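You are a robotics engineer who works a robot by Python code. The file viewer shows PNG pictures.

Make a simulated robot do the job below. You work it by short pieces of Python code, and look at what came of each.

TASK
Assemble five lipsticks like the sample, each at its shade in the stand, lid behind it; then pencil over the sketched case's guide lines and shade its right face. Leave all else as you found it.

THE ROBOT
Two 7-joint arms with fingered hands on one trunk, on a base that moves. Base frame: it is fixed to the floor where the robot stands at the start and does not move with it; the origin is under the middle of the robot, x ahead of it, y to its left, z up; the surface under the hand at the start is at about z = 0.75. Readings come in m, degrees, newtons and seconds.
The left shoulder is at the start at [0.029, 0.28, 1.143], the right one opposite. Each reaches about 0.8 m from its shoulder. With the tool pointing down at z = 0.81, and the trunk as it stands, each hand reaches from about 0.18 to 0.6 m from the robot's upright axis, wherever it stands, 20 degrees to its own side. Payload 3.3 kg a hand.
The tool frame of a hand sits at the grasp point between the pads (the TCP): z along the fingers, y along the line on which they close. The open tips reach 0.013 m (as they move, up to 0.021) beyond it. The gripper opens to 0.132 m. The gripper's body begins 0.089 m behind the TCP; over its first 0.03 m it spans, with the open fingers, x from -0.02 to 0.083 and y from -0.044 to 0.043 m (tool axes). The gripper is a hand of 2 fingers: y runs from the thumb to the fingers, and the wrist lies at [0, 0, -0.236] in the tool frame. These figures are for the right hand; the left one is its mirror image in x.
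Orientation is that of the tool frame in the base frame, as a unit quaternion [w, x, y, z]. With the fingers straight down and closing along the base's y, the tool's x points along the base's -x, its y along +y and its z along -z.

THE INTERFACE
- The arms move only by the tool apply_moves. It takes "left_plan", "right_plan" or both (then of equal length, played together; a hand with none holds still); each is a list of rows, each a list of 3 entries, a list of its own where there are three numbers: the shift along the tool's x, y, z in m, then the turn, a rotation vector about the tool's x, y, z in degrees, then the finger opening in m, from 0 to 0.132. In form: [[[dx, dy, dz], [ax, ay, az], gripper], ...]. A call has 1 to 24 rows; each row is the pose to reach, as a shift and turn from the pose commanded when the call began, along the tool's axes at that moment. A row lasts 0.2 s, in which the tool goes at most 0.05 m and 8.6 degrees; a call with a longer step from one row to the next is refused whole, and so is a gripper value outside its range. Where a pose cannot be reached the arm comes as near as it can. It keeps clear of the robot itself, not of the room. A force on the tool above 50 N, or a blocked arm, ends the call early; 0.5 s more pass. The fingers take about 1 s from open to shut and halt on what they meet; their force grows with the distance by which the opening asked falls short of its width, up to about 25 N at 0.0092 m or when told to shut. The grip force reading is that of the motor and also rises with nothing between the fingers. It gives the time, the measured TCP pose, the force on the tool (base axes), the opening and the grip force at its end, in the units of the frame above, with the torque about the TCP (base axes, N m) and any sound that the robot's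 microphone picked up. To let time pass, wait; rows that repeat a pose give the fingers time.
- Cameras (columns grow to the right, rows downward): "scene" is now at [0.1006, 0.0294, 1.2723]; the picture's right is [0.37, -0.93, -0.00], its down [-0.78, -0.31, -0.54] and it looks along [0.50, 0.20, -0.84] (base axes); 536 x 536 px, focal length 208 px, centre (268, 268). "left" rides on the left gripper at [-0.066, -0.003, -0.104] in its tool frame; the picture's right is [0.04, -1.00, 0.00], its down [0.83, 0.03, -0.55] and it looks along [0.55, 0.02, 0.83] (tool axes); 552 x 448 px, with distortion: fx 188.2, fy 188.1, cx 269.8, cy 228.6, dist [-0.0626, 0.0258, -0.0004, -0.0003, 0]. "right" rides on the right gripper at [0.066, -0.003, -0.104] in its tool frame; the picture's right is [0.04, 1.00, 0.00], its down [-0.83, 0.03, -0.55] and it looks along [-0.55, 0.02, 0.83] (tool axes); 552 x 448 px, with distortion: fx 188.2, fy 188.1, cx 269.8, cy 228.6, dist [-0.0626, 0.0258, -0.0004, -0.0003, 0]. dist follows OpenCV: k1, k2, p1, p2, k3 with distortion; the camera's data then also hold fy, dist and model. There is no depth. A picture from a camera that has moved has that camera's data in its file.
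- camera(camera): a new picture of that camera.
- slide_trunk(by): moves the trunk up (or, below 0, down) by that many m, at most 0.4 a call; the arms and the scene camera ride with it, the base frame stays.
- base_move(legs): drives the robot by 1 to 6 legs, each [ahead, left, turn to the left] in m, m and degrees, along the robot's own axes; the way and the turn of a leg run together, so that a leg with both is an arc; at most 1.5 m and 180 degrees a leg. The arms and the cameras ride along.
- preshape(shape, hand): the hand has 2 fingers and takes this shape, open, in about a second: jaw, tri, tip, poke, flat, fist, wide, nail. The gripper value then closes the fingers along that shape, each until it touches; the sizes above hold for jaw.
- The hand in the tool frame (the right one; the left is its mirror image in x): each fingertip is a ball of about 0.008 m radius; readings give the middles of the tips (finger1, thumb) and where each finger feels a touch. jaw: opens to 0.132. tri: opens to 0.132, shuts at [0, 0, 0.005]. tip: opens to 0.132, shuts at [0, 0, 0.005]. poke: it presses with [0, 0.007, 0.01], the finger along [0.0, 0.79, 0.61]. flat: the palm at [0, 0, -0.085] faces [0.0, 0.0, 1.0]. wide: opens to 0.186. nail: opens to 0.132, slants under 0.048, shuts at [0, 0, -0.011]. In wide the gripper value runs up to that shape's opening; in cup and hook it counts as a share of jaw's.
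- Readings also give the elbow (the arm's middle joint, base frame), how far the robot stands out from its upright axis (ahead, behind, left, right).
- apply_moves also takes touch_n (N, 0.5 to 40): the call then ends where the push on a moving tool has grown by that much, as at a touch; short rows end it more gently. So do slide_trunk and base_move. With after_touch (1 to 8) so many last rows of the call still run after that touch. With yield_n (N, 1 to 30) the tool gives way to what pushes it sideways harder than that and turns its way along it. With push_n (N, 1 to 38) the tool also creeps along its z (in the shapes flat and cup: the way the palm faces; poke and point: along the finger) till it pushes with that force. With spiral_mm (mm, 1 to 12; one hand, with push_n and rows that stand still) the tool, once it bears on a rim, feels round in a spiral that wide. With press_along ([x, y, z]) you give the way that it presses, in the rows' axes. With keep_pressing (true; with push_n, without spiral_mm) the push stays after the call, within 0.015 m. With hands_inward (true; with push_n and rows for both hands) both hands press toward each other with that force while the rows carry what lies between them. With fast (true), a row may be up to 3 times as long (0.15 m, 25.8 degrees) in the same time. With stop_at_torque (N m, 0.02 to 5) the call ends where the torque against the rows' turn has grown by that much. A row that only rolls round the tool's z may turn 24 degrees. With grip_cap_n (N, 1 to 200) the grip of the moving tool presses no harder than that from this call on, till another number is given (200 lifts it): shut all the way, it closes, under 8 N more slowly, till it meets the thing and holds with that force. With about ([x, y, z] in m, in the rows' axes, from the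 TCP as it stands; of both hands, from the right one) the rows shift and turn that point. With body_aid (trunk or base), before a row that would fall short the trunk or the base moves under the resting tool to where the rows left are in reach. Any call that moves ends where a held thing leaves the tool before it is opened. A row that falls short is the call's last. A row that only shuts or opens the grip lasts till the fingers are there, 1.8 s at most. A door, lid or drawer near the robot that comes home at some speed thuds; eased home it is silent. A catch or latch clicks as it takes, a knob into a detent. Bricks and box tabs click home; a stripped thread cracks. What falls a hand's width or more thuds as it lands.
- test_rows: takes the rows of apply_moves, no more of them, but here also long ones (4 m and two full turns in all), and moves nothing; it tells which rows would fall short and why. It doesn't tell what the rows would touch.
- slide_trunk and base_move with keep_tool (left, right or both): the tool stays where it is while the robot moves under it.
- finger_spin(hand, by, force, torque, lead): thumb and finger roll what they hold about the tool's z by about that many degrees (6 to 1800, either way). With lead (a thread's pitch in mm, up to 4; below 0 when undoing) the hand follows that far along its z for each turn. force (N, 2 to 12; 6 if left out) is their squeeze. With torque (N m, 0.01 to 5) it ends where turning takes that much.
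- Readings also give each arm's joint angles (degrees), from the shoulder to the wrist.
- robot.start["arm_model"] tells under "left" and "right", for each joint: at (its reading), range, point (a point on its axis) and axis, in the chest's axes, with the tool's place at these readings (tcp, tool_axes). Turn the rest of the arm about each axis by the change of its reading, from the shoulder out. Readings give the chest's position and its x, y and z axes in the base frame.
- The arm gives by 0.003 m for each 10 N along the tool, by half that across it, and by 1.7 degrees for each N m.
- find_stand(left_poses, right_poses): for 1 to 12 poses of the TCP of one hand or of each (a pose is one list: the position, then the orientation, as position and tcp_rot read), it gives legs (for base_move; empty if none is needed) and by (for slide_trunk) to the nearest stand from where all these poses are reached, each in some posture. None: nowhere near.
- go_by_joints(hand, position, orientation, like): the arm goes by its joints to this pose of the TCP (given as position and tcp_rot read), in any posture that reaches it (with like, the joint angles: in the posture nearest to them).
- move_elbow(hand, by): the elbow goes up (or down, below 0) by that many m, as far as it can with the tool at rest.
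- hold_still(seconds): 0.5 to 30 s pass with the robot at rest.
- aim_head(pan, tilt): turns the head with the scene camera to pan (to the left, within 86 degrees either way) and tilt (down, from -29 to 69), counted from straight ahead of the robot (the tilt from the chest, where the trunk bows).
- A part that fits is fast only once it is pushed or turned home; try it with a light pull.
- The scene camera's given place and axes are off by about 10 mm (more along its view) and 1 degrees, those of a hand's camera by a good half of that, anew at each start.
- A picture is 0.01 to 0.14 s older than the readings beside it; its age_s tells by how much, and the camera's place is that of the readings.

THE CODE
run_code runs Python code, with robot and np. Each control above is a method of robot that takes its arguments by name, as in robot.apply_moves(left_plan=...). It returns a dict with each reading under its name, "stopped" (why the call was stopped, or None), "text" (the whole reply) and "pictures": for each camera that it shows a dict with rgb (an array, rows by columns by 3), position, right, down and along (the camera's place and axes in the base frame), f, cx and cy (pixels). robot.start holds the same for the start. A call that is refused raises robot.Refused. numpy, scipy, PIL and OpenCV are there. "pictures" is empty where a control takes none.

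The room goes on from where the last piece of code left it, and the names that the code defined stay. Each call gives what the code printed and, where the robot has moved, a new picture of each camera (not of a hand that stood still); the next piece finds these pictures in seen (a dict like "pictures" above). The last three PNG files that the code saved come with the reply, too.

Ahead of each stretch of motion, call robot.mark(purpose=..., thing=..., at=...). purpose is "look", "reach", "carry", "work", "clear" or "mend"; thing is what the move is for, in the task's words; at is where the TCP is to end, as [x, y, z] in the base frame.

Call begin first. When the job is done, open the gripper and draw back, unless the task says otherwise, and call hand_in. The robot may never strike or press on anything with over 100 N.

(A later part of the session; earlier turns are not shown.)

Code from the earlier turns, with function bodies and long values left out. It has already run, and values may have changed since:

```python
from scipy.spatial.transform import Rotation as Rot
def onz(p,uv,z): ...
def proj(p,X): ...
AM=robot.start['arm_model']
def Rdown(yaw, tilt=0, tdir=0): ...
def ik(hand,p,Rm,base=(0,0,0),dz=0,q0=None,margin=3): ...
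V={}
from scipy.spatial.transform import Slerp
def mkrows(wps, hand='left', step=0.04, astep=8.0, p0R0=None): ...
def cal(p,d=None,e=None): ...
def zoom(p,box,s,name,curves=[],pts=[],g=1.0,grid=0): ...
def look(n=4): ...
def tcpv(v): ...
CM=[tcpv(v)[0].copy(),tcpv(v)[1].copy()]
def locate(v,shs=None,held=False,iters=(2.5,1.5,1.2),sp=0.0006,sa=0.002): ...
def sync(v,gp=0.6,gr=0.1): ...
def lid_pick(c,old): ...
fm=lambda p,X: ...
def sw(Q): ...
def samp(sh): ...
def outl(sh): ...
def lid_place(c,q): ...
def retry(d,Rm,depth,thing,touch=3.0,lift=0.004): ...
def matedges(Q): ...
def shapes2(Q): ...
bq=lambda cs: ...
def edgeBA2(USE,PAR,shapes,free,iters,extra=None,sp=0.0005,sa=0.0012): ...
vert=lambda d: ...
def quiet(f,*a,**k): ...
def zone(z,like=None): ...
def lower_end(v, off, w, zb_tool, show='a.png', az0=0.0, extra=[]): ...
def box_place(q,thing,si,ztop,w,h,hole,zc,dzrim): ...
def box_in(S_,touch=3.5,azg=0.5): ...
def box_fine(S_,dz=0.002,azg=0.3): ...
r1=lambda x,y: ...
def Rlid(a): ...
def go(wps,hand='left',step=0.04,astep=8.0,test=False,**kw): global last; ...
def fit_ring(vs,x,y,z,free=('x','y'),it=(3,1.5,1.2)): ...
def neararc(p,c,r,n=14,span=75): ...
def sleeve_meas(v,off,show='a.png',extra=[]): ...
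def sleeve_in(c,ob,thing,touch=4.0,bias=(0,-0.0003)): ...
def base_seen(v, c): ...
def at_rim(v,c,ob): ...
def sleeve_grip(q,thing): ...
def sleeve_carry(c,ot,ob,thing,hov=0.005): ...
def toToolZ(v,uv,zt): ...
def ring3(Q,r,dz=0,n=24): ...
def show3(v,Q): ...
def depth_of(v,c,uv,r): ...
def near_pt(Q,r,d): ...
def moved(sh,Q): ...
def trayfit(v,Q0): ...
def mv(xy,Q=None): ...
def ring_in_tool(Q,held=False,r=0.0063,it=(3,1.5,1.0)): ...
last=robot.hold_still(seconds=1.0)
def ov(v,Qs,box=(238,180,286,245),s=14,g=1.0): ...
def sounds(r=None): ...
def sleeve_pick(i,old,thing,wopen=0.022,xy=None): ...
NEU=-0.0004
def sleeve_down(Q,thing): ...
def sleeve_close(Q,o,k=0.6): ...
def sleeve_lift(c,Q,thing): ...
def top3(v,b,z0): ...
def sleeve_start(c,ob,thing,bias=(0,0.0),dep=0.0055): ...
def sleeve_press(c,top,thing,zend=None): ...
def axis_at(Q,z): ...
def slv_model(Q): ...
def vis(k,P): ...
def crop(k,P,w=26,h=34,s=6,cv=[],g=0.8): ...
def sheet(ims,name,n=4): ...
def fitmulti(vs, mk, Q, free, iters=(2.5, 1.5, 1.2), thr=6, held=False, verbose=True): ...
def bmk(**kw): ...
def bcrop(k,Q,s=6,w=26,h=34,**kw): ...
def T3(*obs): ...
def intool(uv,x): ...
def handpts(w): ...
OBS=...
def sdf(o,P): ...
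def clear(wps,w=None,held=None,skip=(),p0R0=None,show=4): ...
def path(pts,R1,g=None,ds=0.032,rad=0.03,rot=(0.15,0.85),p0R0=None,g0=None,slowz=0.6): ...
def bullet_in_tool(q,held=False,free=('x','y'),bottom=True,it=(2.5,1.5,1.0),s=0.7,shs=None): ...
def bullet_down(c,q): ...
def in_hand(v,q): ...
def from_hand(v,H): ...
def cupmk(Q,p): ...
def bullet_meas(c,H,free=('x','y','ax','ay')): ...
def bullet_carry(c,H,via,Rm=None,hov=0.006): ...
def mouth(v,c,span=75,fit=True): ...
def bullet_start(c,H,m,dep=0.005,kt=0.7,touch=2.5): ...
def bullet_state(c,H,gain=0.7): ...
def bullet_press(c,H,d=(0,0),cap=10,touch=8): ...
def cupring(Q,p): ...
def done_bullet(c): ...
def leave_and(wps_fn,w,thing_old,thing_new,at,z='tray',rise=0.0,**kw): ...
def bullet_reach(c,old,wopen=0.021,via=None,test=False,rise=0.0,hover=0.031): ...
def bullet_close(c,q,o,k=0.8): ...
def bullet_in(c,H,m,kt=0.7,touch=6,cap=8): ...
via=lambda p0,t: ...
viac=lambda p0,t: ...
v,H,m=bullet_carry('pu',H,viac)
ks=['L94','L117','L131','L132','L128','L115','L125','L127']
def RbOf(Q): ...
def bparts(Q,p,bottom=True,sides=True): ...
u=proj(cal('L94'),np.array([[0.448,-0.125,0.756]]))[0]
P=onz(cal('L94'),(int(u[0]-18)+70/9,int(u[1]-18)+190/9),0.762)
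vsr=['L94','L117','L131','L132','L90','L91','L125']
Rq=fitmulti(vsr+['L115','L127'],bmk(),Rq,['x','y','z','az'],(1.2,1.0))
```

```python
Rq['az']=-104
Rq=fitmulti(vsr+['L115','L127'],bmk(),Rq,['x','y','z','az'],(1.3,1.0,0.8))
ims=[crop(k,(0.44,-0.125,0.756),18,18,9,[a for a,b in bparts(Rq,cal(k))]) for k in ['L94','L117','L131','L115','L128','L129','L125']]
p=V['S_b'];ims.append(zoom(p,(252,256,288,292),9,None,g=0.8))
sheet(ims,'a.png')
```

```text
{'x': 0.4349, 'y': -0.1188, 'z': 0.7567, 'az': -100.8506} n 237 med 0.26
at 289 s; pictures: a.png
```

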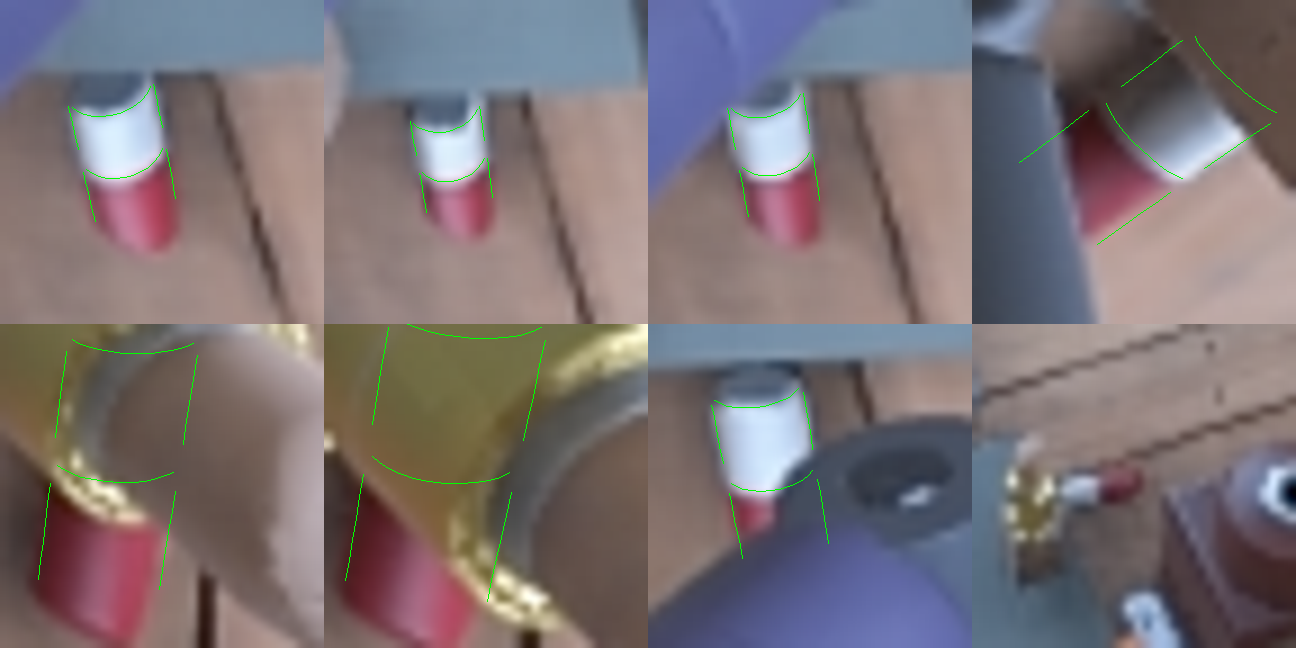

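```python
ax_=RbOf(Rq)[:,2];G=np.array([Rq['x'],Rq['y'],Rq['z']])+ax_*0.0085;print(G)
OBS['mat']=('b',0.372,0.02,0.115,0.118,-4.5,0.7597)
def handpts(w):
    e=(w-0.021)/2
    F=[(0,0.0187+e,0.005,0.008),(0,0.0343+e*0.9,-0.011,0.0095),(0,0.0432+e*0.55,-0.045,0.0115),(0,0.033,-0.085,0.014)]
    T=[(0,-0.0188-e,0.005,0.008),(0,-0.0293-e*0.9,-0.0147,0.0098),(0,-0.045-e*0.55,-0.046,0.0125),(0,-0.033,-0.087,0.014)]
    out=[]
    for L in (F,T):
        L=np.array(L)
        for i in range(3): out+=list(L[i]+(L[i+1]-L[i])*np.linspace(0,1,6)[:,None])
    for z in (-0.099,-0.112):
        for x in (-0.01,0.01):
            for y in np.linspace(-0.034,0.034,6): out.append((x,y,z,0.011))
        for x in np.linspace(-0.073,-0.02,5):
            for y in (-0.014,0,0.014): out.append((x,y,z,0.011))
    for z in np.linspace(-0.15,-0.3,7): out.append((0,0,z,0.05))
    return np.array(out)
for yaw in (-100,-108,-115,-122):
    for roll in (0,4):
        Rm=Rdown(yaw,roll,180-(-90-yaw));P=np.r_[G[:2],0.7635]-np.r_[(Rm@[0,0,0.005])[:2],0];print(yaw,roll,end=' ');clear([(P,Rm,0.018)],0.018,skip=('table',),p0R0=(P+[0,0,0.1],Rm))
def Rside(phi,el=0):
    # fingers point along azimuth phi, dipped by el; camera on top
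    z=np.array([np.cos(np.radians(phi))*np.cos(np.radians(el)),np.sin(np.radians(phi))*np.cos(np.radians(el)),-np.sin(np.radians(el))]);y=np.array([np.sin(np.radians(phi)),-np.cos(np.radians(phi)),0]);x=np.cross(y,z)
    if x[2]>0: x,y=-x,-y
    return np.c_[x,y,z]
print(Rside(-115,89.9).round(2),Rdown(-115).round(2))
base=(0,0.09,-48);q0=np.array(last['left_joint angles'],float)
for sg,ys in (('ccw',np.linspace(85,245,9)),('cw',np.linspace(85,-115,9))):
    qq=q0.copy()
    for i,y in enumerate(ys):
        P=np.array([0.531,-0.033,0.9])+(np.r_[G[:2],0.9]-[0.531,-0.033,0.9])*i/8;qq,e=ik('left',P,Rdown(y),base,0.13,qq)
    print(sg,qq.round(0),round(e,1));qq,e=ik('left',np.r_[G[:2],0.7635],Rdown(ys[-1]),base,0.13,qq);print('  grasp',qq.round(0),round(e,1))
    for phi in (-115,-90,-60,-30):
        q1=qq.copy();sl=Slerp([0,1],Rot.from_matrix([Rdown(-115),Rside(phi)]));em=0
        for s in np.linspace(0,1,9):
            q1,e=ik('left',np.r_[G[:2],0.9]*(1-s)+s*np.array([0.542,0.088,0.87]),sl(s).as_matrix(),base,0.13,q1);em=max(em,e)
        q1,e=ik('left',[0.542,0.088,0.83],Rside(phi),base,0.13,q1);print('   phi',phi,q1.round(0),round(e,1),round(em,1))
```

```text
[ 0.4333 -0.1272  0.7567]
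-100 0 clear [(-4.5, 'sharp'), (12.5, 'sharpT'), (13.8, 'mat'), (14.5, 'sampleB')]
-100 4 clear [(-1.4, 'sharp'), (14.1, 'mat'), (14.1, 'sampleB'), (15.2, 'sharpT')]
-108 0 clear [(0.5, 'sharp'), (9.8, 'sampleB'), (11.2, 'mat'), (12.0, 'sample')]
-108 4 clear [(2.4, 'sharp'), (9.7, 'sampleB'), (11.5, 'mat'), (13.4, 'sample')]
-115 0 clear [(5.6, 'sampleB'), (5.7, 'sharp'), (8.8, 'sample'), (8.9, 'mat')]
-115 4 clear [(5.8, 'sampleB'), (6.7, 'sharp'), (9.3, 'mat'), (9.9, 'sampleS')]
-122 0 clear [(1.4, 'sampleB'), (5.5, 'sampleS'), (6.1, 'sample'), (6.7, 'mat')]
-122 4 clear [(2.0, 'sampleB'), (5.4, 'sampleS'), (7.1, 'sample'), (7.3, 'mat')]
[[ 0.42  0.91 -0.  ]
 [ 0.91 -0.42 -0.  ]
 [-0.   -0.   -1.  ]] [[ 0.42  0.91  0.  ]
 [ 0.91 -0.42  0.  ]
 [ 0.    0.   -1.  ]]
ccw [ 86.  13. -96.  67. -81.  -3. 167.] 0.0
  grasp [ 69.   3. -99.  37. -65.  -6. 148.] 0.0
   phi -115 [ 28.  40. -67.  12.  -0.  99. 129.] 30.4 11.6
   phi -90 [  7.  38. -42.  30.  29.  80. 150.] 0.0 0.0
   phi -60 [-11.  38. -44.  64.  53.  36. 149.] 0.0 5.8
   phi -30 [-16.  18. -31.  74.  58.  19. 127.] 0.0 17.2
cw [ 108.    3. -144.   80.  -39.   24. -167.] 0.0
  grasp [  86.   -0. -144.   63.  -37.   13. -169.] 19.2
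   phi -115 [  21.   35.  -56.   10.   64.  100. -169.] 55.4 103.8
   phi -90 [  13.   29.  -46.    9.   72.   85. -169.] 19.6 112.9
   phi -60 [   9.   17.  -43.    5.   81.   62. -169.] 18.5 114.3
   phi -30 [  49.   20. -144.   70.  -49. -112.  -58.] 34.0 53.0
at 289 s; pictures: none, as the robot has not moved
```

```python
YR=-114
def trows(wps):
    rows=mkrows(wps,step=9,astep=400);r=robot.test_rows(left_plan=rows);print(len(rows),r['text'][:900]);return r
p0=CM[0];Gt=np.r_[G[:2],0.7635]
pre=[(p0+[0,0,0.06],None,0.022),((0.50,-0.07,0.90),Rdown(138),0.022),((0.46,-0.11,0.90),Rdown(192),0.02),(np.r_[G[:2],0.895],Rdown(246),0.018),(Gt,None,0.018),(np.r_[G[:2],0.895],None,0.008)]
for phi in (-80,-60,-40):
    sl=Slerp([0,1],Rot.from_matrix([Rdown(YR),Rside(phi)]))
    w=pre+[(np.r_[G[:2],0.895]*(1-s)+s*np.array([0.542,0.088,0.885]),sl(s).as_matrix(),0.008) for s in np.linspace(0,1,7)[1:]]+[((0.542,0.088,0.83),None,0.008)]
    print('phi',phi);trows(w)
```

```text
phi -80
13 left hand would fall short: row 11, 12, 13 (row 11: joint 3, 5 at its end (1 is at the shoulder); short by 0.012 m and 104.0 degrees; another posture of the arm reaches the last pose; with body_aid the robot looks for a place from which the rows are in reach)
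left fingertips at the last pose, as now bent (base frame): [[0.554, 0.085, 0.83], [0.532, 0.082, 0.83]]
phi -60
13 left hand would fall short: row 9, 10, 11, 12, 13 (row 9: joint 3, 7 at its end (1 is at the shoulder); short by 0.005 m and 29.0 degrees; another posture of the arm reaches the last pose; with body_aid the robot looks for a place from which the rows are in reach)
left fingertips at the last pose, as now bent (base frame): [[0.555, 0.089, 0.83], [0.534, 0.079, 0.83]]
phi -40
13 left hand would fall short: row 7, 9, 10, 11, 12, 13 (row 7: joint 5, 7 at its end (1 is at the shoulder); short by 0.012 m and 6.0 degrees; another posture of the arm reaches the last pose; with body_aid the robot looks for a place from which the rows are in reach)
left fingertips at the last pose, as now bent (base frame): [[0.554, 0.093, 0.83], [0.538, 0.076, 0.83]]
at 289 s; pictures: scene
```

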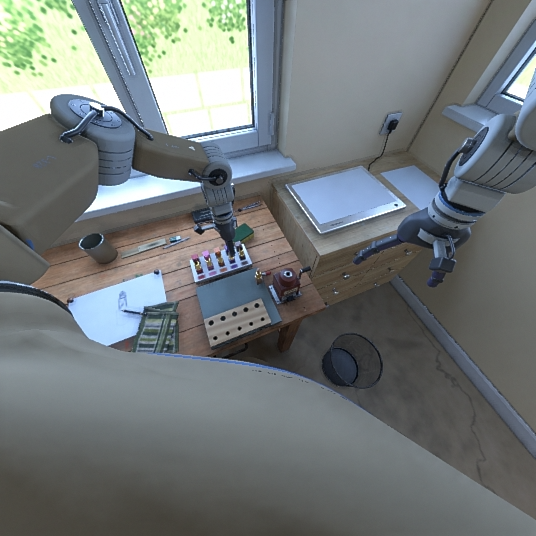

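```python
def tshort(wps):
    rows=mkrows(wps,step=9,astep=400);t=robot.test_rows(left_plan=rows)['text'].split('\n')[0];return t[:170]
A=np.r_[G[:2],0.895];Bp=np.array([0.542,0.088,0.885])
def Rpitch(yaw,pit): return Rside(yaw,90-pit) if pit>0 else Rdown(yaw)
for name,seq in {
 'pitch first':[(0.15,-114,20),(0.3,-114,40),(0.5,-114,60),(0.7,-110,75),(0.85,-100,85),(1,-90,90)],
 'yaw away':[(0.15,-125,20),(0.3,-130,40),(0.5,-130,60),(0.7,-120,75),(0.85,-105,85),(1,-90,90)],
 'travel first':[(0.4,-114,5),(0.8,-114,10),(1,-114,30),(1,-110,50),(1,-100,70),(1,-90,90)],
 'pitch in place':[(0,-114,25),(0,-114,50),(0,-114,70),(0.1,-114,90),(0.5,-105,90),(1,-90,90)],
 'pitch in place2':[(0,-114,25),(0,-110,50),(0,-100,70),(0.1,-90,90),(0.5,-80,90),(1,-70,90)],
 'to100':[(0.15,-114,20),(0.3,-114,40),(0.5,-114,60),(0.7,-110,75),(0.85,-105,85),(1,-100,90)]}.items():
    w=pre+[(A*(1-s)+s*Bp,Rpitch(y,pt),0.008) for s,y,pt in seq]+[((0.542,0.088,0.83),None,0.008)]
    print(name,'|',tshort(w))
for phi in (-100,-90,-75,-60,-45,-30):
    Rm=Rside(phi);qt=Rot.from_matrix(Rm).as_quat();r=robot.find_stand(left_poses=[[[0.542,0.088,z],[qt[3],qt[0],qt[1],qt[2]]] for z in (0.83,0.88)]);print(phi,r['text'][:150].replace('\n',' '))
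```

```text
pitch first | left hand would fall short: row 12, 13 (row 12: joint 3, 5 at its end (1 is at the shoulder); short by 0.011 m and 111.0 degrees; another posture of the arm reaches the l
yaw away | left hand would fall short: row 12, 13 (row 12: the arm is stretched; short by 0.033 m and 312.0 degrees; another posture of the arm reaches the last pose; with body_aid 
travel first | left hand would fall short: row 12, 13 (row 12: joint 3, 5 at its end (1 is at the shoulder); short by 0.001 m and 123.0 degrees; another posture of the arm reaches the l
pitch in place | left hand would fall short: row 12, 13 (row 12: the arm is stretched; short by 0.107 m and 307.0 degrees; another posture of the arm reaches the last pose; with body_aid 
pitch in place2 | left hand would fall short: row 10, 11, 12, 13 (row 10: the arm would meet the robot's body; short by 0.007 m and 111.0 degrees; another posture of the arm reaches the la
to100 | left hand would fall short: row 13 (row 13: the arm is stretched; short by 0.016 m and 0.0 degrees; the last pose is in reach with the trunk moved by -0.1 m; with body_ai
Traceback (most recent call last):
  File "code181", line 15, in <module>
    Rm=Rside(phi);qt=Rot.from_matrix(Rm).as_quat();r=robot.find_stand(left_poses=[[[0.542,0.088,z],[qt[3],qt[0],qt[1],qt[2]]] for z in (0.83,0.88)]);print(phi,r['text'][:150].replace('\n',' '))
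                                                     ~~~~~~~~~~~~~~~~^^^^^^^^^^^^^^^^^^^^^^^^^^^^^^^^^^^^^^^^^^^^^^^^^^^^^^^^^^^^^^^^^^^^^^^^^^^^^^^
Refused: a pose must be a list of 7 entries
at 289 s; pictures: scene
```

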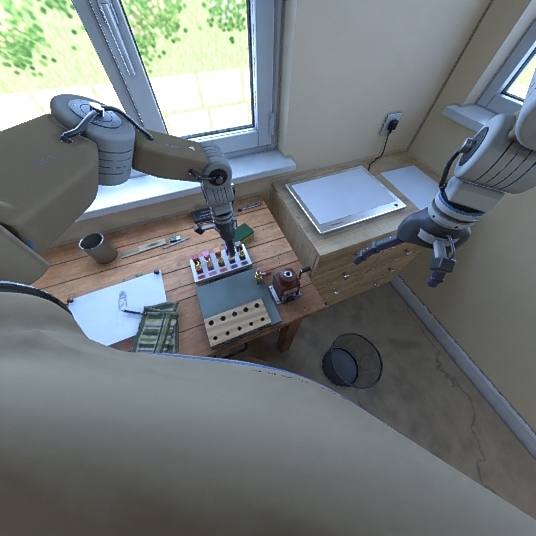

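```python
def unwrap(rows):
    prev=np.zeros(3)
    for r in rows:
        v_=np.array(r[1]);n=np.linalg.norm(v_)
        if n>1e-6:
            alt=v_*(1-360/n)
            if np.linalg.norm(alt-prev)<np.linalg.norm(v_-prev): v_=alt
        r[1]=v_.tolist();prev=v_
    return rows
def tshort(wps):
    rows=unwrap(mkrows(wps,step=9,astep=400));t=robot.test_rows(left_plan=rows)['text'].split('\n')[0];return t[:200]
for phi in (-90,-80,-70,-60,-50,-40):
    for nm,ys in (('even',np.linspace(-114,phi,7)[1:]),('late',-114+(phi+114)*np.array([0,0,0.1,0.35,0.7,1]))):
        w=pre+[(A*(1-s)+s*Bp,Rpitch(y,pt),0.008) for s,y,pt in zip(np.linspace(0,1,7)[1:],ys,(18,36,54,70,82,90))]+[((0.542,0.088,0.83),None,0.008)]
        print(phi,nm,'|',tshort(w))
```

```text
-90 even | every row is in reach
-90 late | every row is in reach
-80 even | every row is in reach
-80 late | every row is in reach
-70 even | every row is in reach
-70 late | every row is in reach
-60 even | every row is in reach
-60 late | every row is in reach
-50 even | every row is in reach
-50 late | every row is in reach
-40 even | every row is in reach
-40 late | every row is in reach
at 289 s; pictures: scene
```

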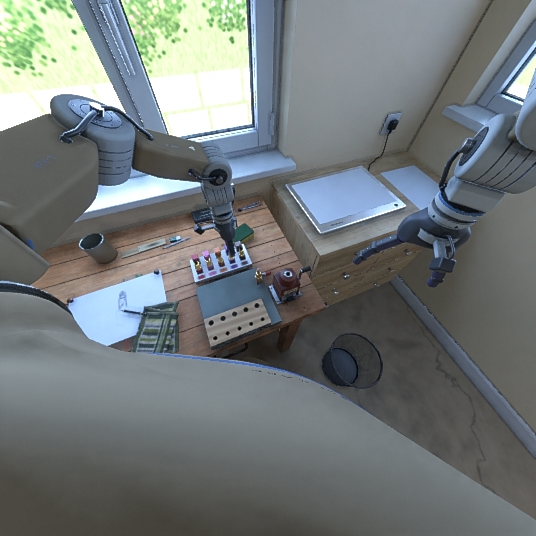

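```python
p0=CM[0].copy();R0_=CM[1].copy();Rm=Rdown(YR);hov=np.r_[G[:2]+[0.001,0],0.872]
pts=path([p0+[0,0,0.06],(0.47,-0.10,0.897),hov+[0,0,0.022],hov],R0_,ds=0.004,rad=0.025,slowz=0)
Pp=np.array([a[0] for a in pts]);sl_=np.r_[0,np.cumsum(np.linalg.norm(np.diff(np.vstack([p0,Pp]),axis=0),axis=1))];Pp=np.vstack([p0,Pp])
S=np.r_[0.018,0.038,np.linspace(0.038,sl_[-1],22)[1:]];yy=np.r_[0,0,np.linspace(0,1,22)[1:]]
wps=[(np.array([np.interp(s,sl_,Pp[:,k]) for k in range(3)]),Rdown(85.3+(360+YR-85.3)*f) if f>0 else R0_,0.022+(0.019-0.022)*f) for s,f in zip(S,yy)]
print(len(wps));clear(wps[1:],0.022,p0R0=wps[0][:2]);go(wps,test=True)
```

```text
23
clear [(5.0, 'wpu'), (24.1, 'spu'), (26.2, 'sample'), (27.7, 'wbr')]
23 ['every row is in reach', 'left fingertips at the last pose, as now bent (base frame): [[0.445, -0.131, 0.867], [0.424, -0.122, 0.868]]']
at 289 s; pictures: scene
```

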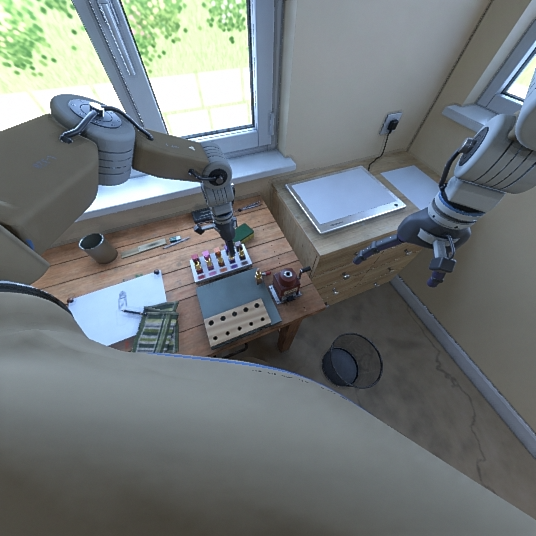

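```python
leave_and(lambda:wps,0.022,'purple bullet in its sleeve','fallen red bullet',Gt,grip_cap_n=5)
print(last['left_joint angles'],last['left_elbow'])
v=look(6);locate(v,iters=(4,2.5,1.5,1.2));sync(v,0.6)
Rq=fitmulti([v],bmk(),Rq,['x','y','az'],(2.5,1.5,1.0))
crop(v,(Rq['x'],Rq['y'],Rq['z']),40,40,11,[a for a,b in bparts(Rq,cal(v))]).save('a.png')
zoom(v,(0,0,552,448),2,'b.png')
```

```text
t 289.6 p [0.5312, -0.0321, 0.8344] yaw 85.2 F [-0.9, -1.1, 0.1] w 0.0226 gf 0.1  
t 294.8 p [0.4338, -0.1262, 0.8729] yaw -114.1 F [-0.2, 0.7, 0.9] w 0.0167 gf 0.0  
[82.7, 11.1, -102.4, 62.1, -74.3, -0.5, 165.9] [0.4367, 0.0665, 1.237]
  L138 e [-0.3  0.4  0.2  0.9  0.6  2. ] n 170 / 185 tcp [ 0.434  -0.1261  0.8727] yaw -114.00
  off from commanded [-0.29  1.01  0.72] [ 0.34 -0.05 -0.  ]
{'x': 0.4345, 'y': -0.1197, 'az': -103.2337} n 43 med 0.24
at 295 s; pictures: scene, left, a.png, b.png
```

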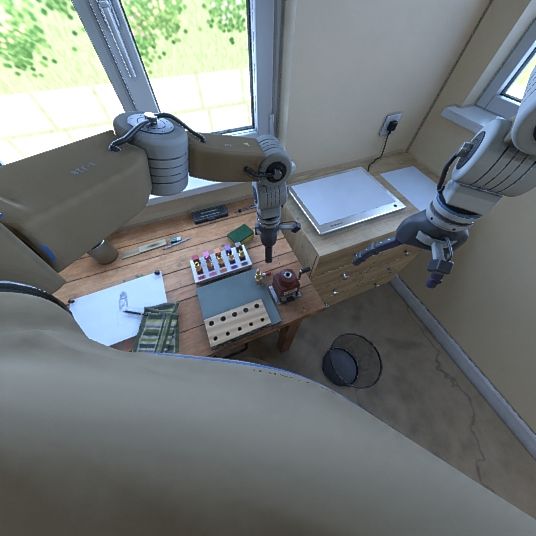

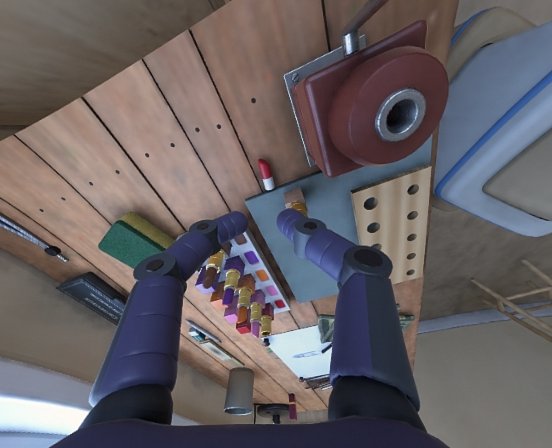

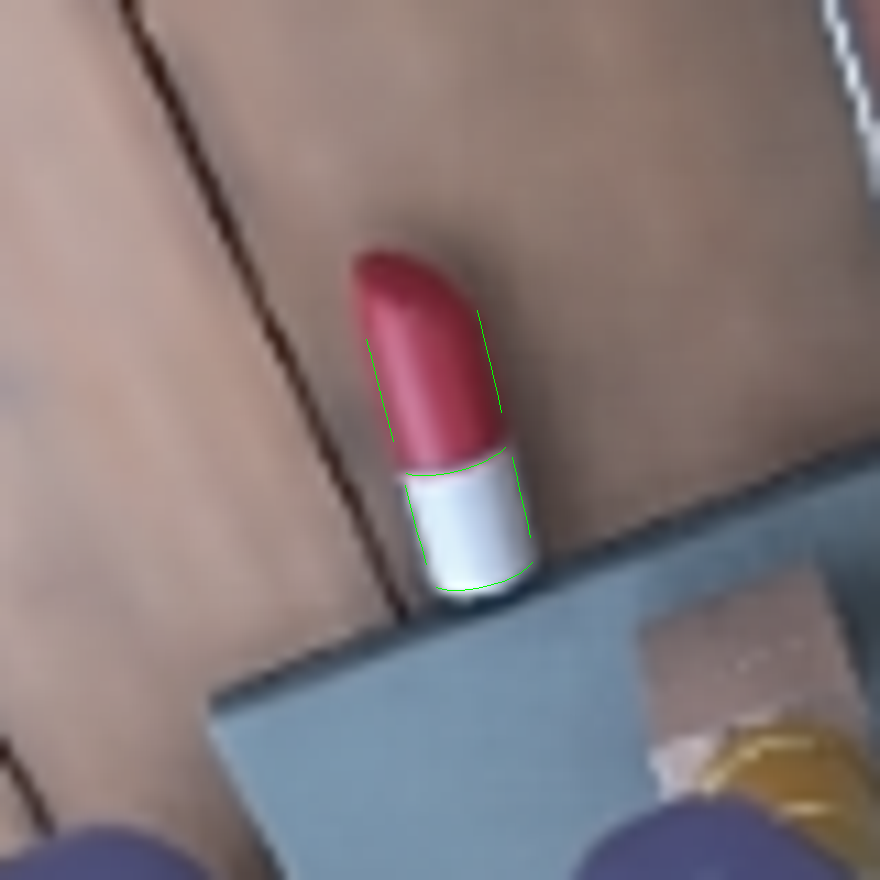

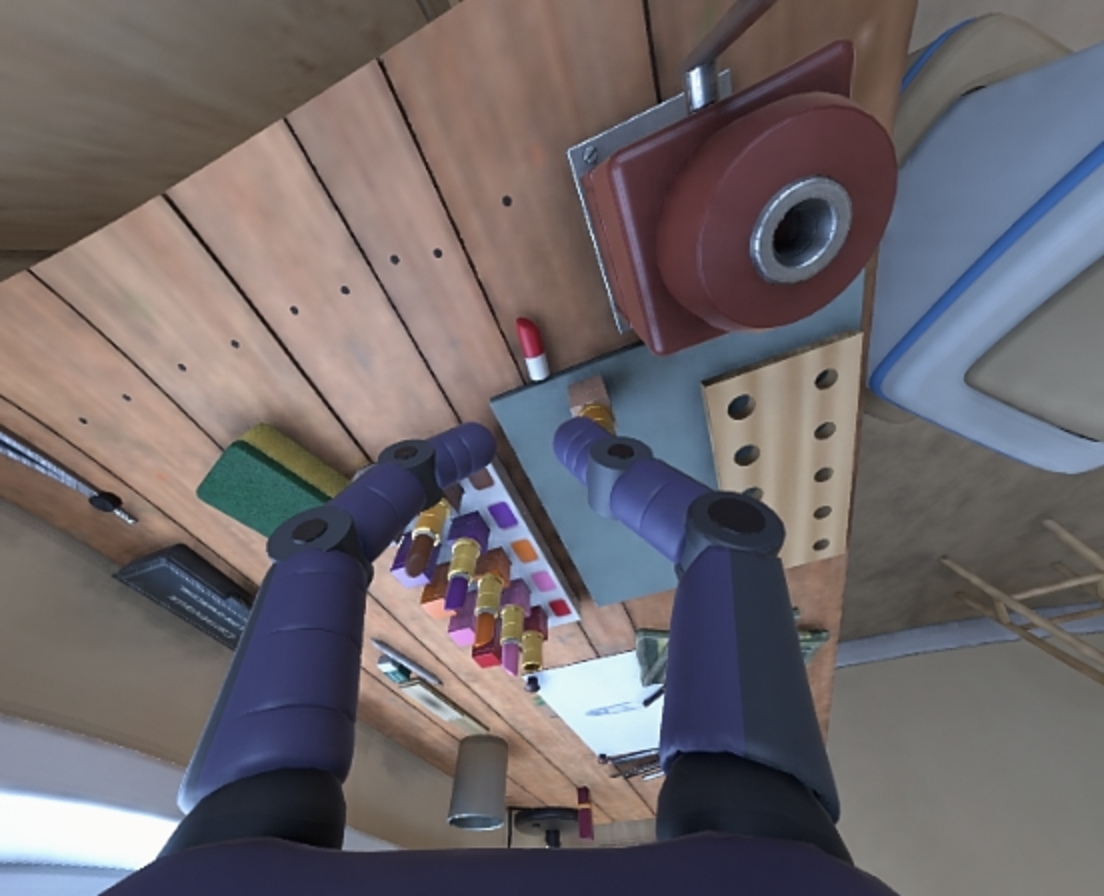

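```python
p=cal(v)
for pt,z in (((657,354),0.834),((607,160),0.834),((650,350),0.83),((583,178),0.789),((568,150),0.753),((619,333),0.753)): print(pt,onz(p,(pt[0]/2,pt[1]/2),z))
Rq=fitmulti([v,v,v,'L94','L131','L132','L125','L115','L117'],bmk(),Rq,['x','y','z','az'],(1.2,1.0))
ax_=RbOf(Rq)[:,2];G=np.array([Rq['x'],Rq['y'],Rq['z']])+ax_*0.009;print(G)
for yaw in (-112,-114,-116):
    Rm=Rdown(yaw);P=np.r_[G[:2],0.7635]+Rm@[0,0.0008,0];print(yaw,end=' ');clear([(P,Rm,0.019)],0.019,skip=('table',),p0R0=(P+[0,0,0.1],Rm))
```

```text
(657, 354) [ 0.3805 -0.1214  0.834 ]
(607, 160) [ 0.3761 -0.1851  0.834 ]
(650, 350) [ 0.3819 -0.1224  0.83  ]
(583, 178) [ 0.379  -0.1847  0.789 ]
(568, 150) [ 0.3769 -0.1981  0.753 ]
(619, 333) [ 0.3852 -0.1076  0.753 ]
{'x': 0.4346, 'y': -0.1196, 'z': 0.7563, 'az': -102.4758} n 278 med 0.26
[ 0.4327 -0.1283  0.7563]
-112 clear [(2.3, 'sharp'), (8.7, 'sampleB'), (11.2, 'mat'), (11.2, 'sample')]
-114 clear [(3.8, 'sharp'), (7.5, 'sampleB'), (10.3, 'sample'), (10.5, 'mat')]
-116 clear [(5.2, 'sharp'), (6.3, 'sampleB'), (9.4, 'sample'), (9.9, 'mat')]
at 295 s; pictures: none, as the robot has not moved
```

```python
YR=-115.5;Rm=Rdown(YR);P=np.r_[G[:2],0.7635]+Rm@[-NEU,0.001,0]
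robot.mark(purpose='reach',thing='fallen red bullet',at=P.tolist())
go([(P+[0,0,0.075],Rm,0.0195,2)]+[(P+[0,0,0.05],Rm,0.0195,2)])
go([(P+[0,0,0.017],Rm,0.0195,4)],touch_n=3)
v=look(6);locate(v);sync(v,0.7);t,Rt=tcpv(v)
Rq=fitmulti([v],bmk(),Rq,['x','y','az'],(2.5,1.5,1.0),held=True)
ax_=RbOf(Rq)[:,2];G=np.array([Rq['x'],Rq['y'],Rq['z']])+ax_*0.009;print('G in tool',(Rt.T@(G-t)*1000).round(2),last['left_fingertips'])
crop(v,(Rq['x'],Rq['y'],Rq['z']),40,40,11,[a for a,b in bparts(Rq,cal(v))]).save('a.png')
```

```text
t 296.5 p [0.4353, -0.129, 0.813] yaw -115.2 F [0.6, 0.0, -0.2] w 0.0175 gf 0.1  
t 298.2 p [0.4342, -0.1303, 0.7804] yaw -115.2 F [-0.1, -0.3, 0.1] w 0.0175 gf 0.0  
  L139 e [-0.   1.3 -0.3  1.6 -0.5  0.6] n 146 / 194 tcp [ 0.4349 -0.1288  0.7805] yaw -115.37
  off from commanded [ 1.2  -0.41  0.02] [0.04 0.11 0.13]
{'x': 0.4349, 'y': -0.1197, 'az': -102.3102} n 37 med 0.17
G in tool [-0.53 -1.88 24.19] [[0.0, 0.0183, 0.0046], [-0.0001, -0.0178, 0.0047]]
at 298 s; pictures: scene, left, a.png
```

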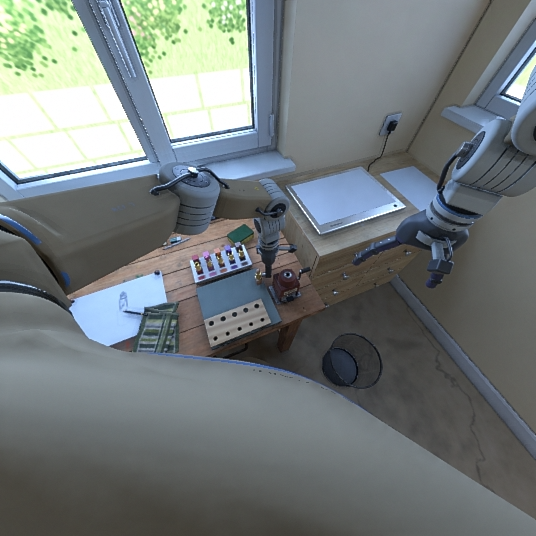

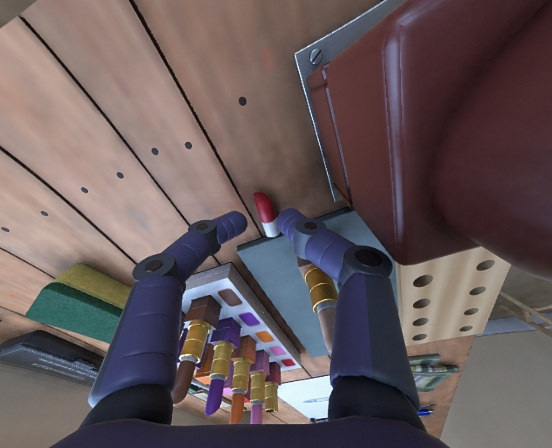

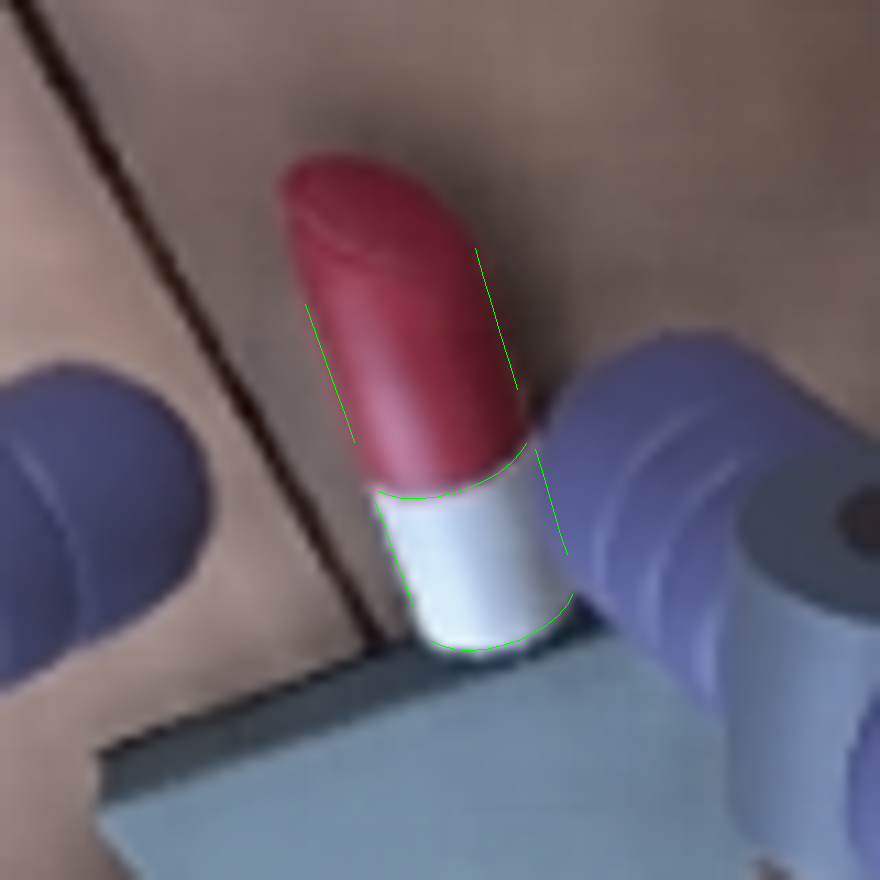

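```python
P=np.r_[G[:2],0.7605]+CM[1]@[-NEU,0.0009,0];print((P-CM[0])*1000)
go([(np.r_[P[:2],0.775],None,None,2),(P,None,None,6)],touch_n=2.0)
v=look(6);locate(v);t,Rt=tcpv(v);print(CM[0])
Rq=fitmulti([v],bmk(),Rq,['x','y','az'],(2.0,1.5,1.0),held=True)
ax_=RbOf(Rq)[:,2];G=np.array([Rq['x'],Rq['y'],Rq['z']])+ax_*0.009;print('G in tool',(Rt.T@(G-t)*1000).round(2),last['left_fingertips'])
crop(v,(Rq['x'],Rq['y'],Rq['z']),40,40,11,[a for a,b in bparts(Rq,cal(v))]).save('a.png')
```

```text
[ -0.625    0.1944 -20.0118]
t 300.2 p [0.4336, -0.1306, 0.766] yaw -115.2 F [-0.1, 0.3, 1.0] w 0.0178 gf 0.0 STOP stopped in row 7 (left hand): the force on the tool changed by as much as w [None, [-0.0008, -0.0195, 0.0153]]
  L140 e [-0.3  0.7 -0.8 -1.1 -1.2  1.4] n 126 / 192 tcp [ 0.4337 -0.1298  0.7648] yaw -115.42
[ 0.434  -0.1285  0.766 ]
{'x': 0.4348, 'y': -0.1197, 'az': -102.1079} n 35 med 0.18
G in tool [ 0.83 -1.29  8.5 ] [[-0.0001, 0.0168, 0.0049], [-0.0001, -0.0178, 0.0047]]
at 300 s; pictures: scene, left, a.png
```

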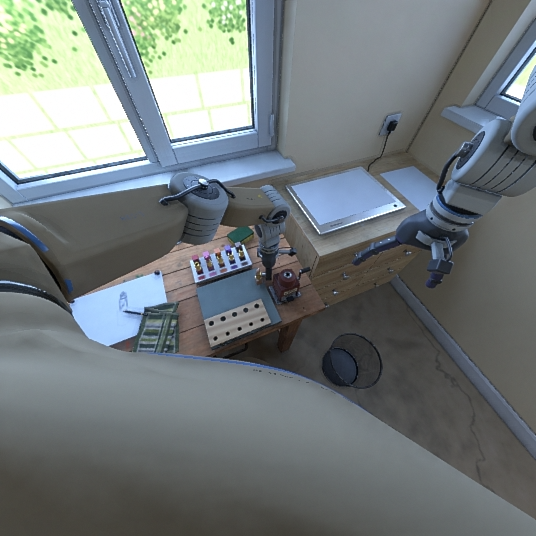

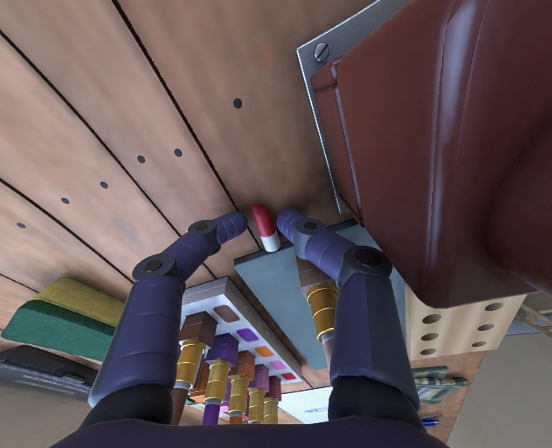

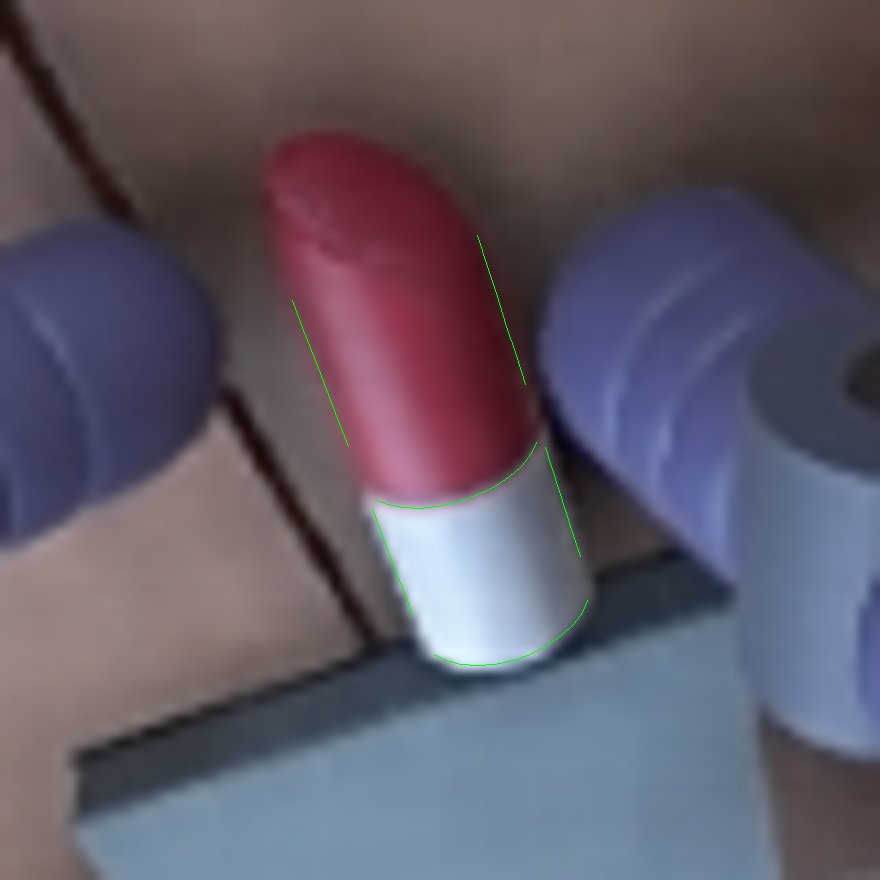

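```python
go([(None,None,None,2),(None,None,0.0),(None,None,0.0)],push_n=3,grip_cap_n=5)
v=look(6);locate(v);t,Rt=tcpv(v);print(CM[0],last['left_fingertips'])
Rq2=fitmulti([v],cupmk,Rq,['x','y','az'],(3,2.0,1.5,1.0),held=True)
ax_=RbOf(Rq2)[:,2];G=np.array([Rq2['x'],Rq2['y'],Rq2['z']])+ax_*0.009;print('G in tool',(Rt.T@(G-t)*1000).round(2))
crop(v,(Rq['x'],Rq['y'],Rq['z']),40,40,11,[a for a,b in bparts(Rq2,cal(v))]).save('a.png')
```

```text
t 301.5 p [0.4339, -0.1305, 0.7661] yaw -115.2 F [-1.3, 0.3, 3.8] w 0.0062 gf 4.6  [[-0.0013, 0.0065, 0.0079], [0.0012, -0.0101, 0.0119]]
  L141 e [-0.2  0.7 -0.8 -1.1 -1.4  1.6] n 128 / 192 tcp [ 0.4341 -0.1296  0.765 ] yaw -115.41
[ 0.434  -0.1285  0.7661] [[0.0007, 0.0114, 0.0046], [-0.0007, -0.0126, 0.0053]]
{'x': 0.4377, 'y': -0.12, 'az': -103.9866} n 33 med 0.1
G in tool [1.44 0.87 8.67]
at 301 s; pictures: scene, left, a.png
```

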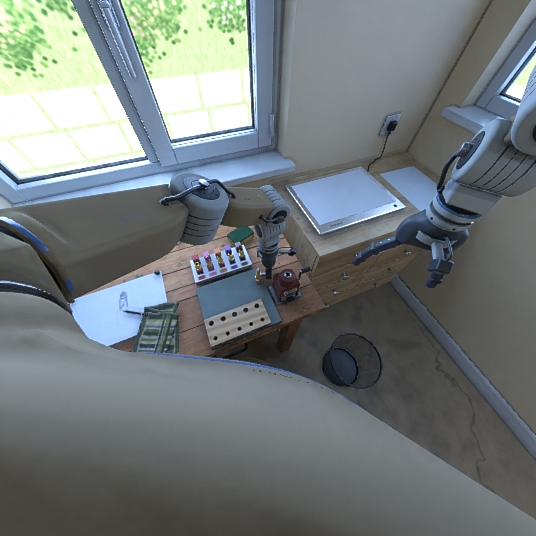

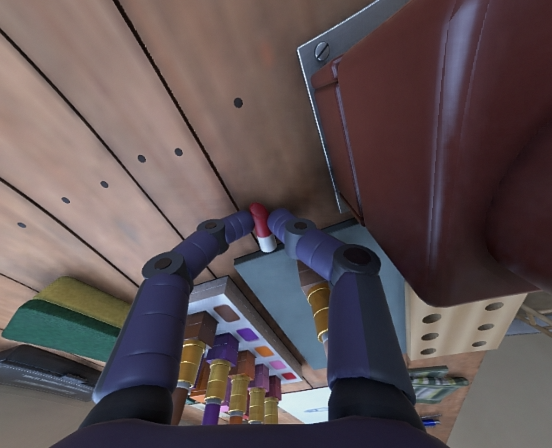

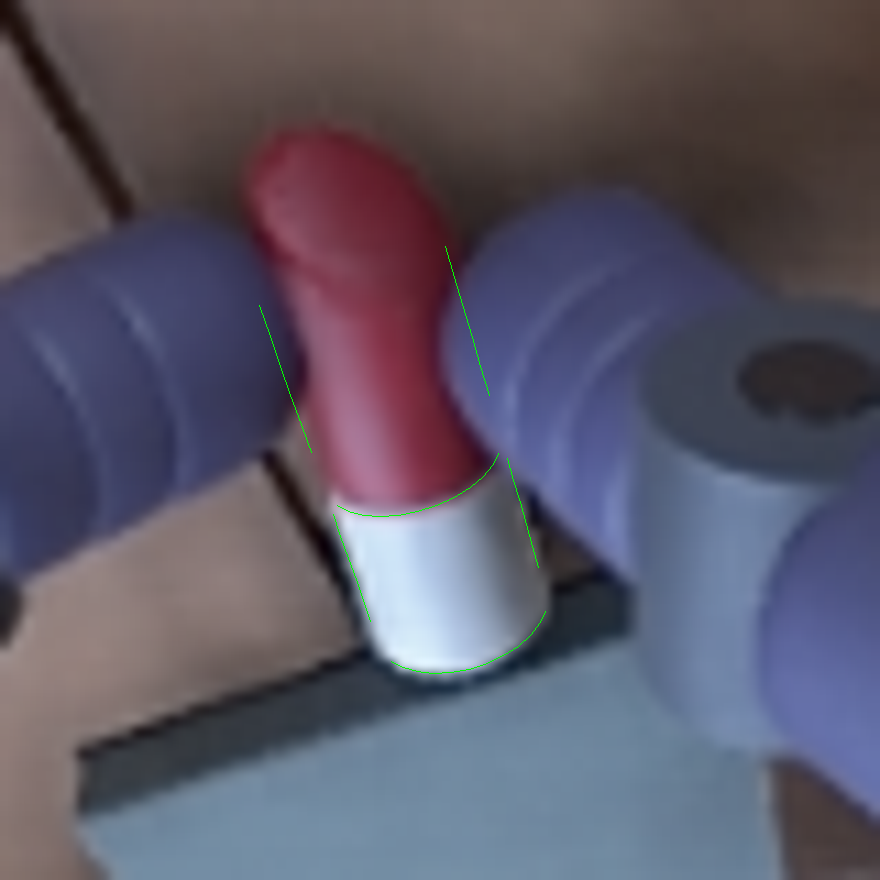

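```python
CM[0]=np.array([0.4341,-0.1292,0.7645])
robot.mark(purpose='carry',thing='red bullet',at=[0.542,0.093,0.831])
go([(CM[0]+[0.001,0,0.007],None,0.0,4),(None,None,0.0,1)])
v=look(6);locate(v);sync(v,0.7);t,Rt=tcpv(v);print(last['left_fingertips'])
Rq3=dict(Rq2);Rq3['z']+=t[2]-0.765;Rq3['x']+=t[0]-0.4341;Rq3['y']+=t[1]+0.1296
Rq3=fitmulti([v],cupmk,Rq3,['x','y','az'],(3,2.0,1.5,1.0),held=True)
ax_=RbOf(Rq3)[:,2];G=np.array([Rq3['x'],Rq3['y'],Rq3['z']])+ax_*0.009;print('G in tool',(Rt.T@(G-t)*1000).round(2))
sheet([zoom(k,(235,190,295,265),11,None,g=0.8) for k in ('L141',v)],'a.png')
```

```text
t 303.7 p [0.4343, -0.129, 0.7696] yaw -115.2 F [0.5, -0.4, -0.1] w 0.0066 gf 5.1  [[-0.001, 0.0048, 0.0072], [0.0017, -0.0062, 0.0076]]
  L142 e [-0.2  0.6  0.1  0.4 -0.2  1.6] n 136 / 193 tcp [ 0.4344 -0.1293  0.7707] yaw -115.43
  off from commanded [-0.68 -0.14 -0.79] [0.   0.02 0.05]
[[-0.0003, 0.0109, 0.0048], [-0.0007, -0.0126, 0.0053]]
{'x': 0.4379, 'y': -0.1194, 'az': -106.459} n 33 med 0.13
G in tool [1.59 0.24 8.67]
at 304 s; pictures: scene, left, a.png
```

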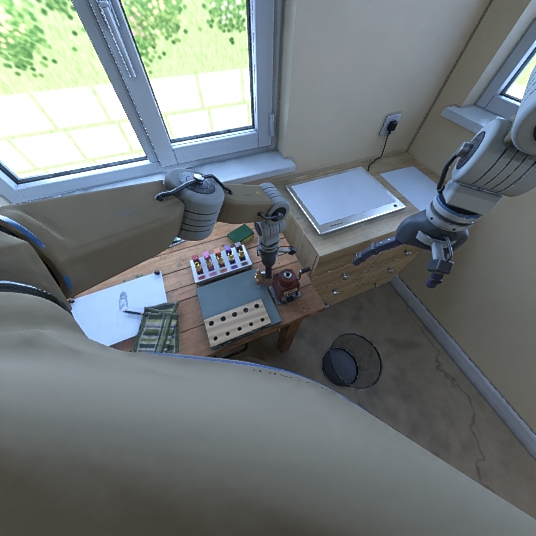

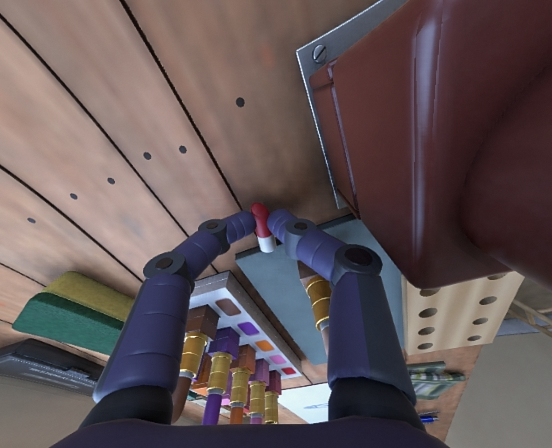

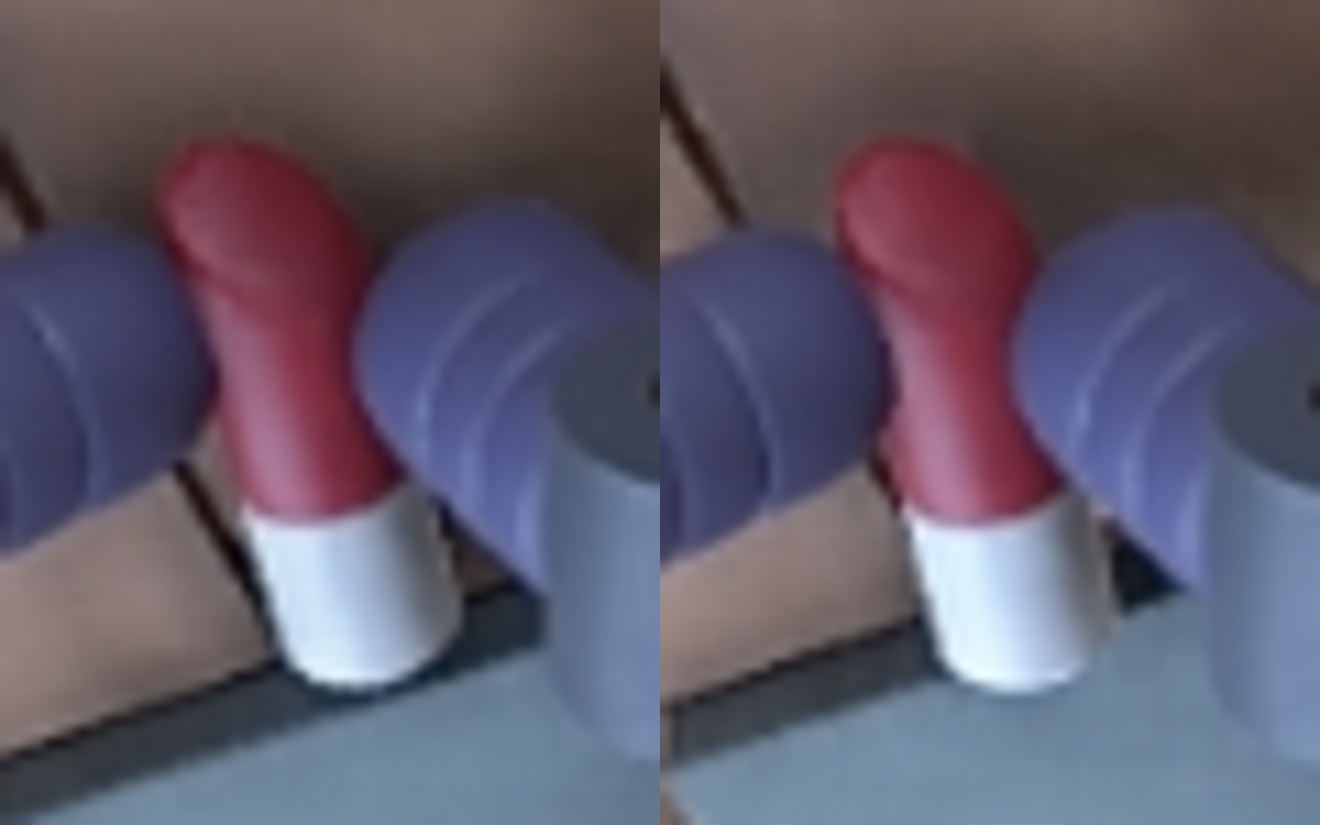

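```python
def in_hand(v,q):
    t,Rt=tcpv(v);return dict(c=Rt.T@(np.array([q['x'],q['y'],q['z']])-t),a=Rt.T@RbOf(q)[:,2])
H=in_hand(v,Rq3);print(H)
def heldpts(H): return np.array([np.r_[H['c']+H['a']*s,0.006] for s in np.linspace(-0.008,0.023,6)])
P=CM[0]+[0.002,0,0];wps=[(np.r_[P[:2],0.785],None,0.0,2),(np.r_[P[:2]+[0.002,0],0.87],None,0.0,4)]
clear(wps,0.007,held=heldpts(H),skip=('table',))
go(wps)
v=look(6);locate(v);sync(v,0.5);t,Rt=tcpv(v)
sheet([zoom(k,(235,190,295,265),11,None,g=0.8) for k in ('L142',v)],'a.png')
```

```text
{'c': array([ 0.0105, -0.0012,  0.0087]), 'a': array([-0.9878,  0.156 ,  0.0001])}
clear [(2.8, 'mat'), (6.5, 'sharp'), (8.9, 'sampleB'), (11.1, 'sampleS')]
t 305.9 p [0.439, -0.128, 0.8694] yaw -115.2 F [0.2, 0.2, -0.3] w 0.0002 gf 4.9 STOP stopped in row 6 (left hand): the held thing left the tool; the commanded p 
    >> heard: thud
  L143 e [-0.5  0.7 -0.   0.3  1.2  1.6] n 167 / 186 tcp [ 0.4386 -0.1266  0.8701] yaw -115.38
  off from commanded [0.02 2.66 0.66] [0.06 0.09 0.1 ]
at 306 s; pictures: scene, left, a.png
```

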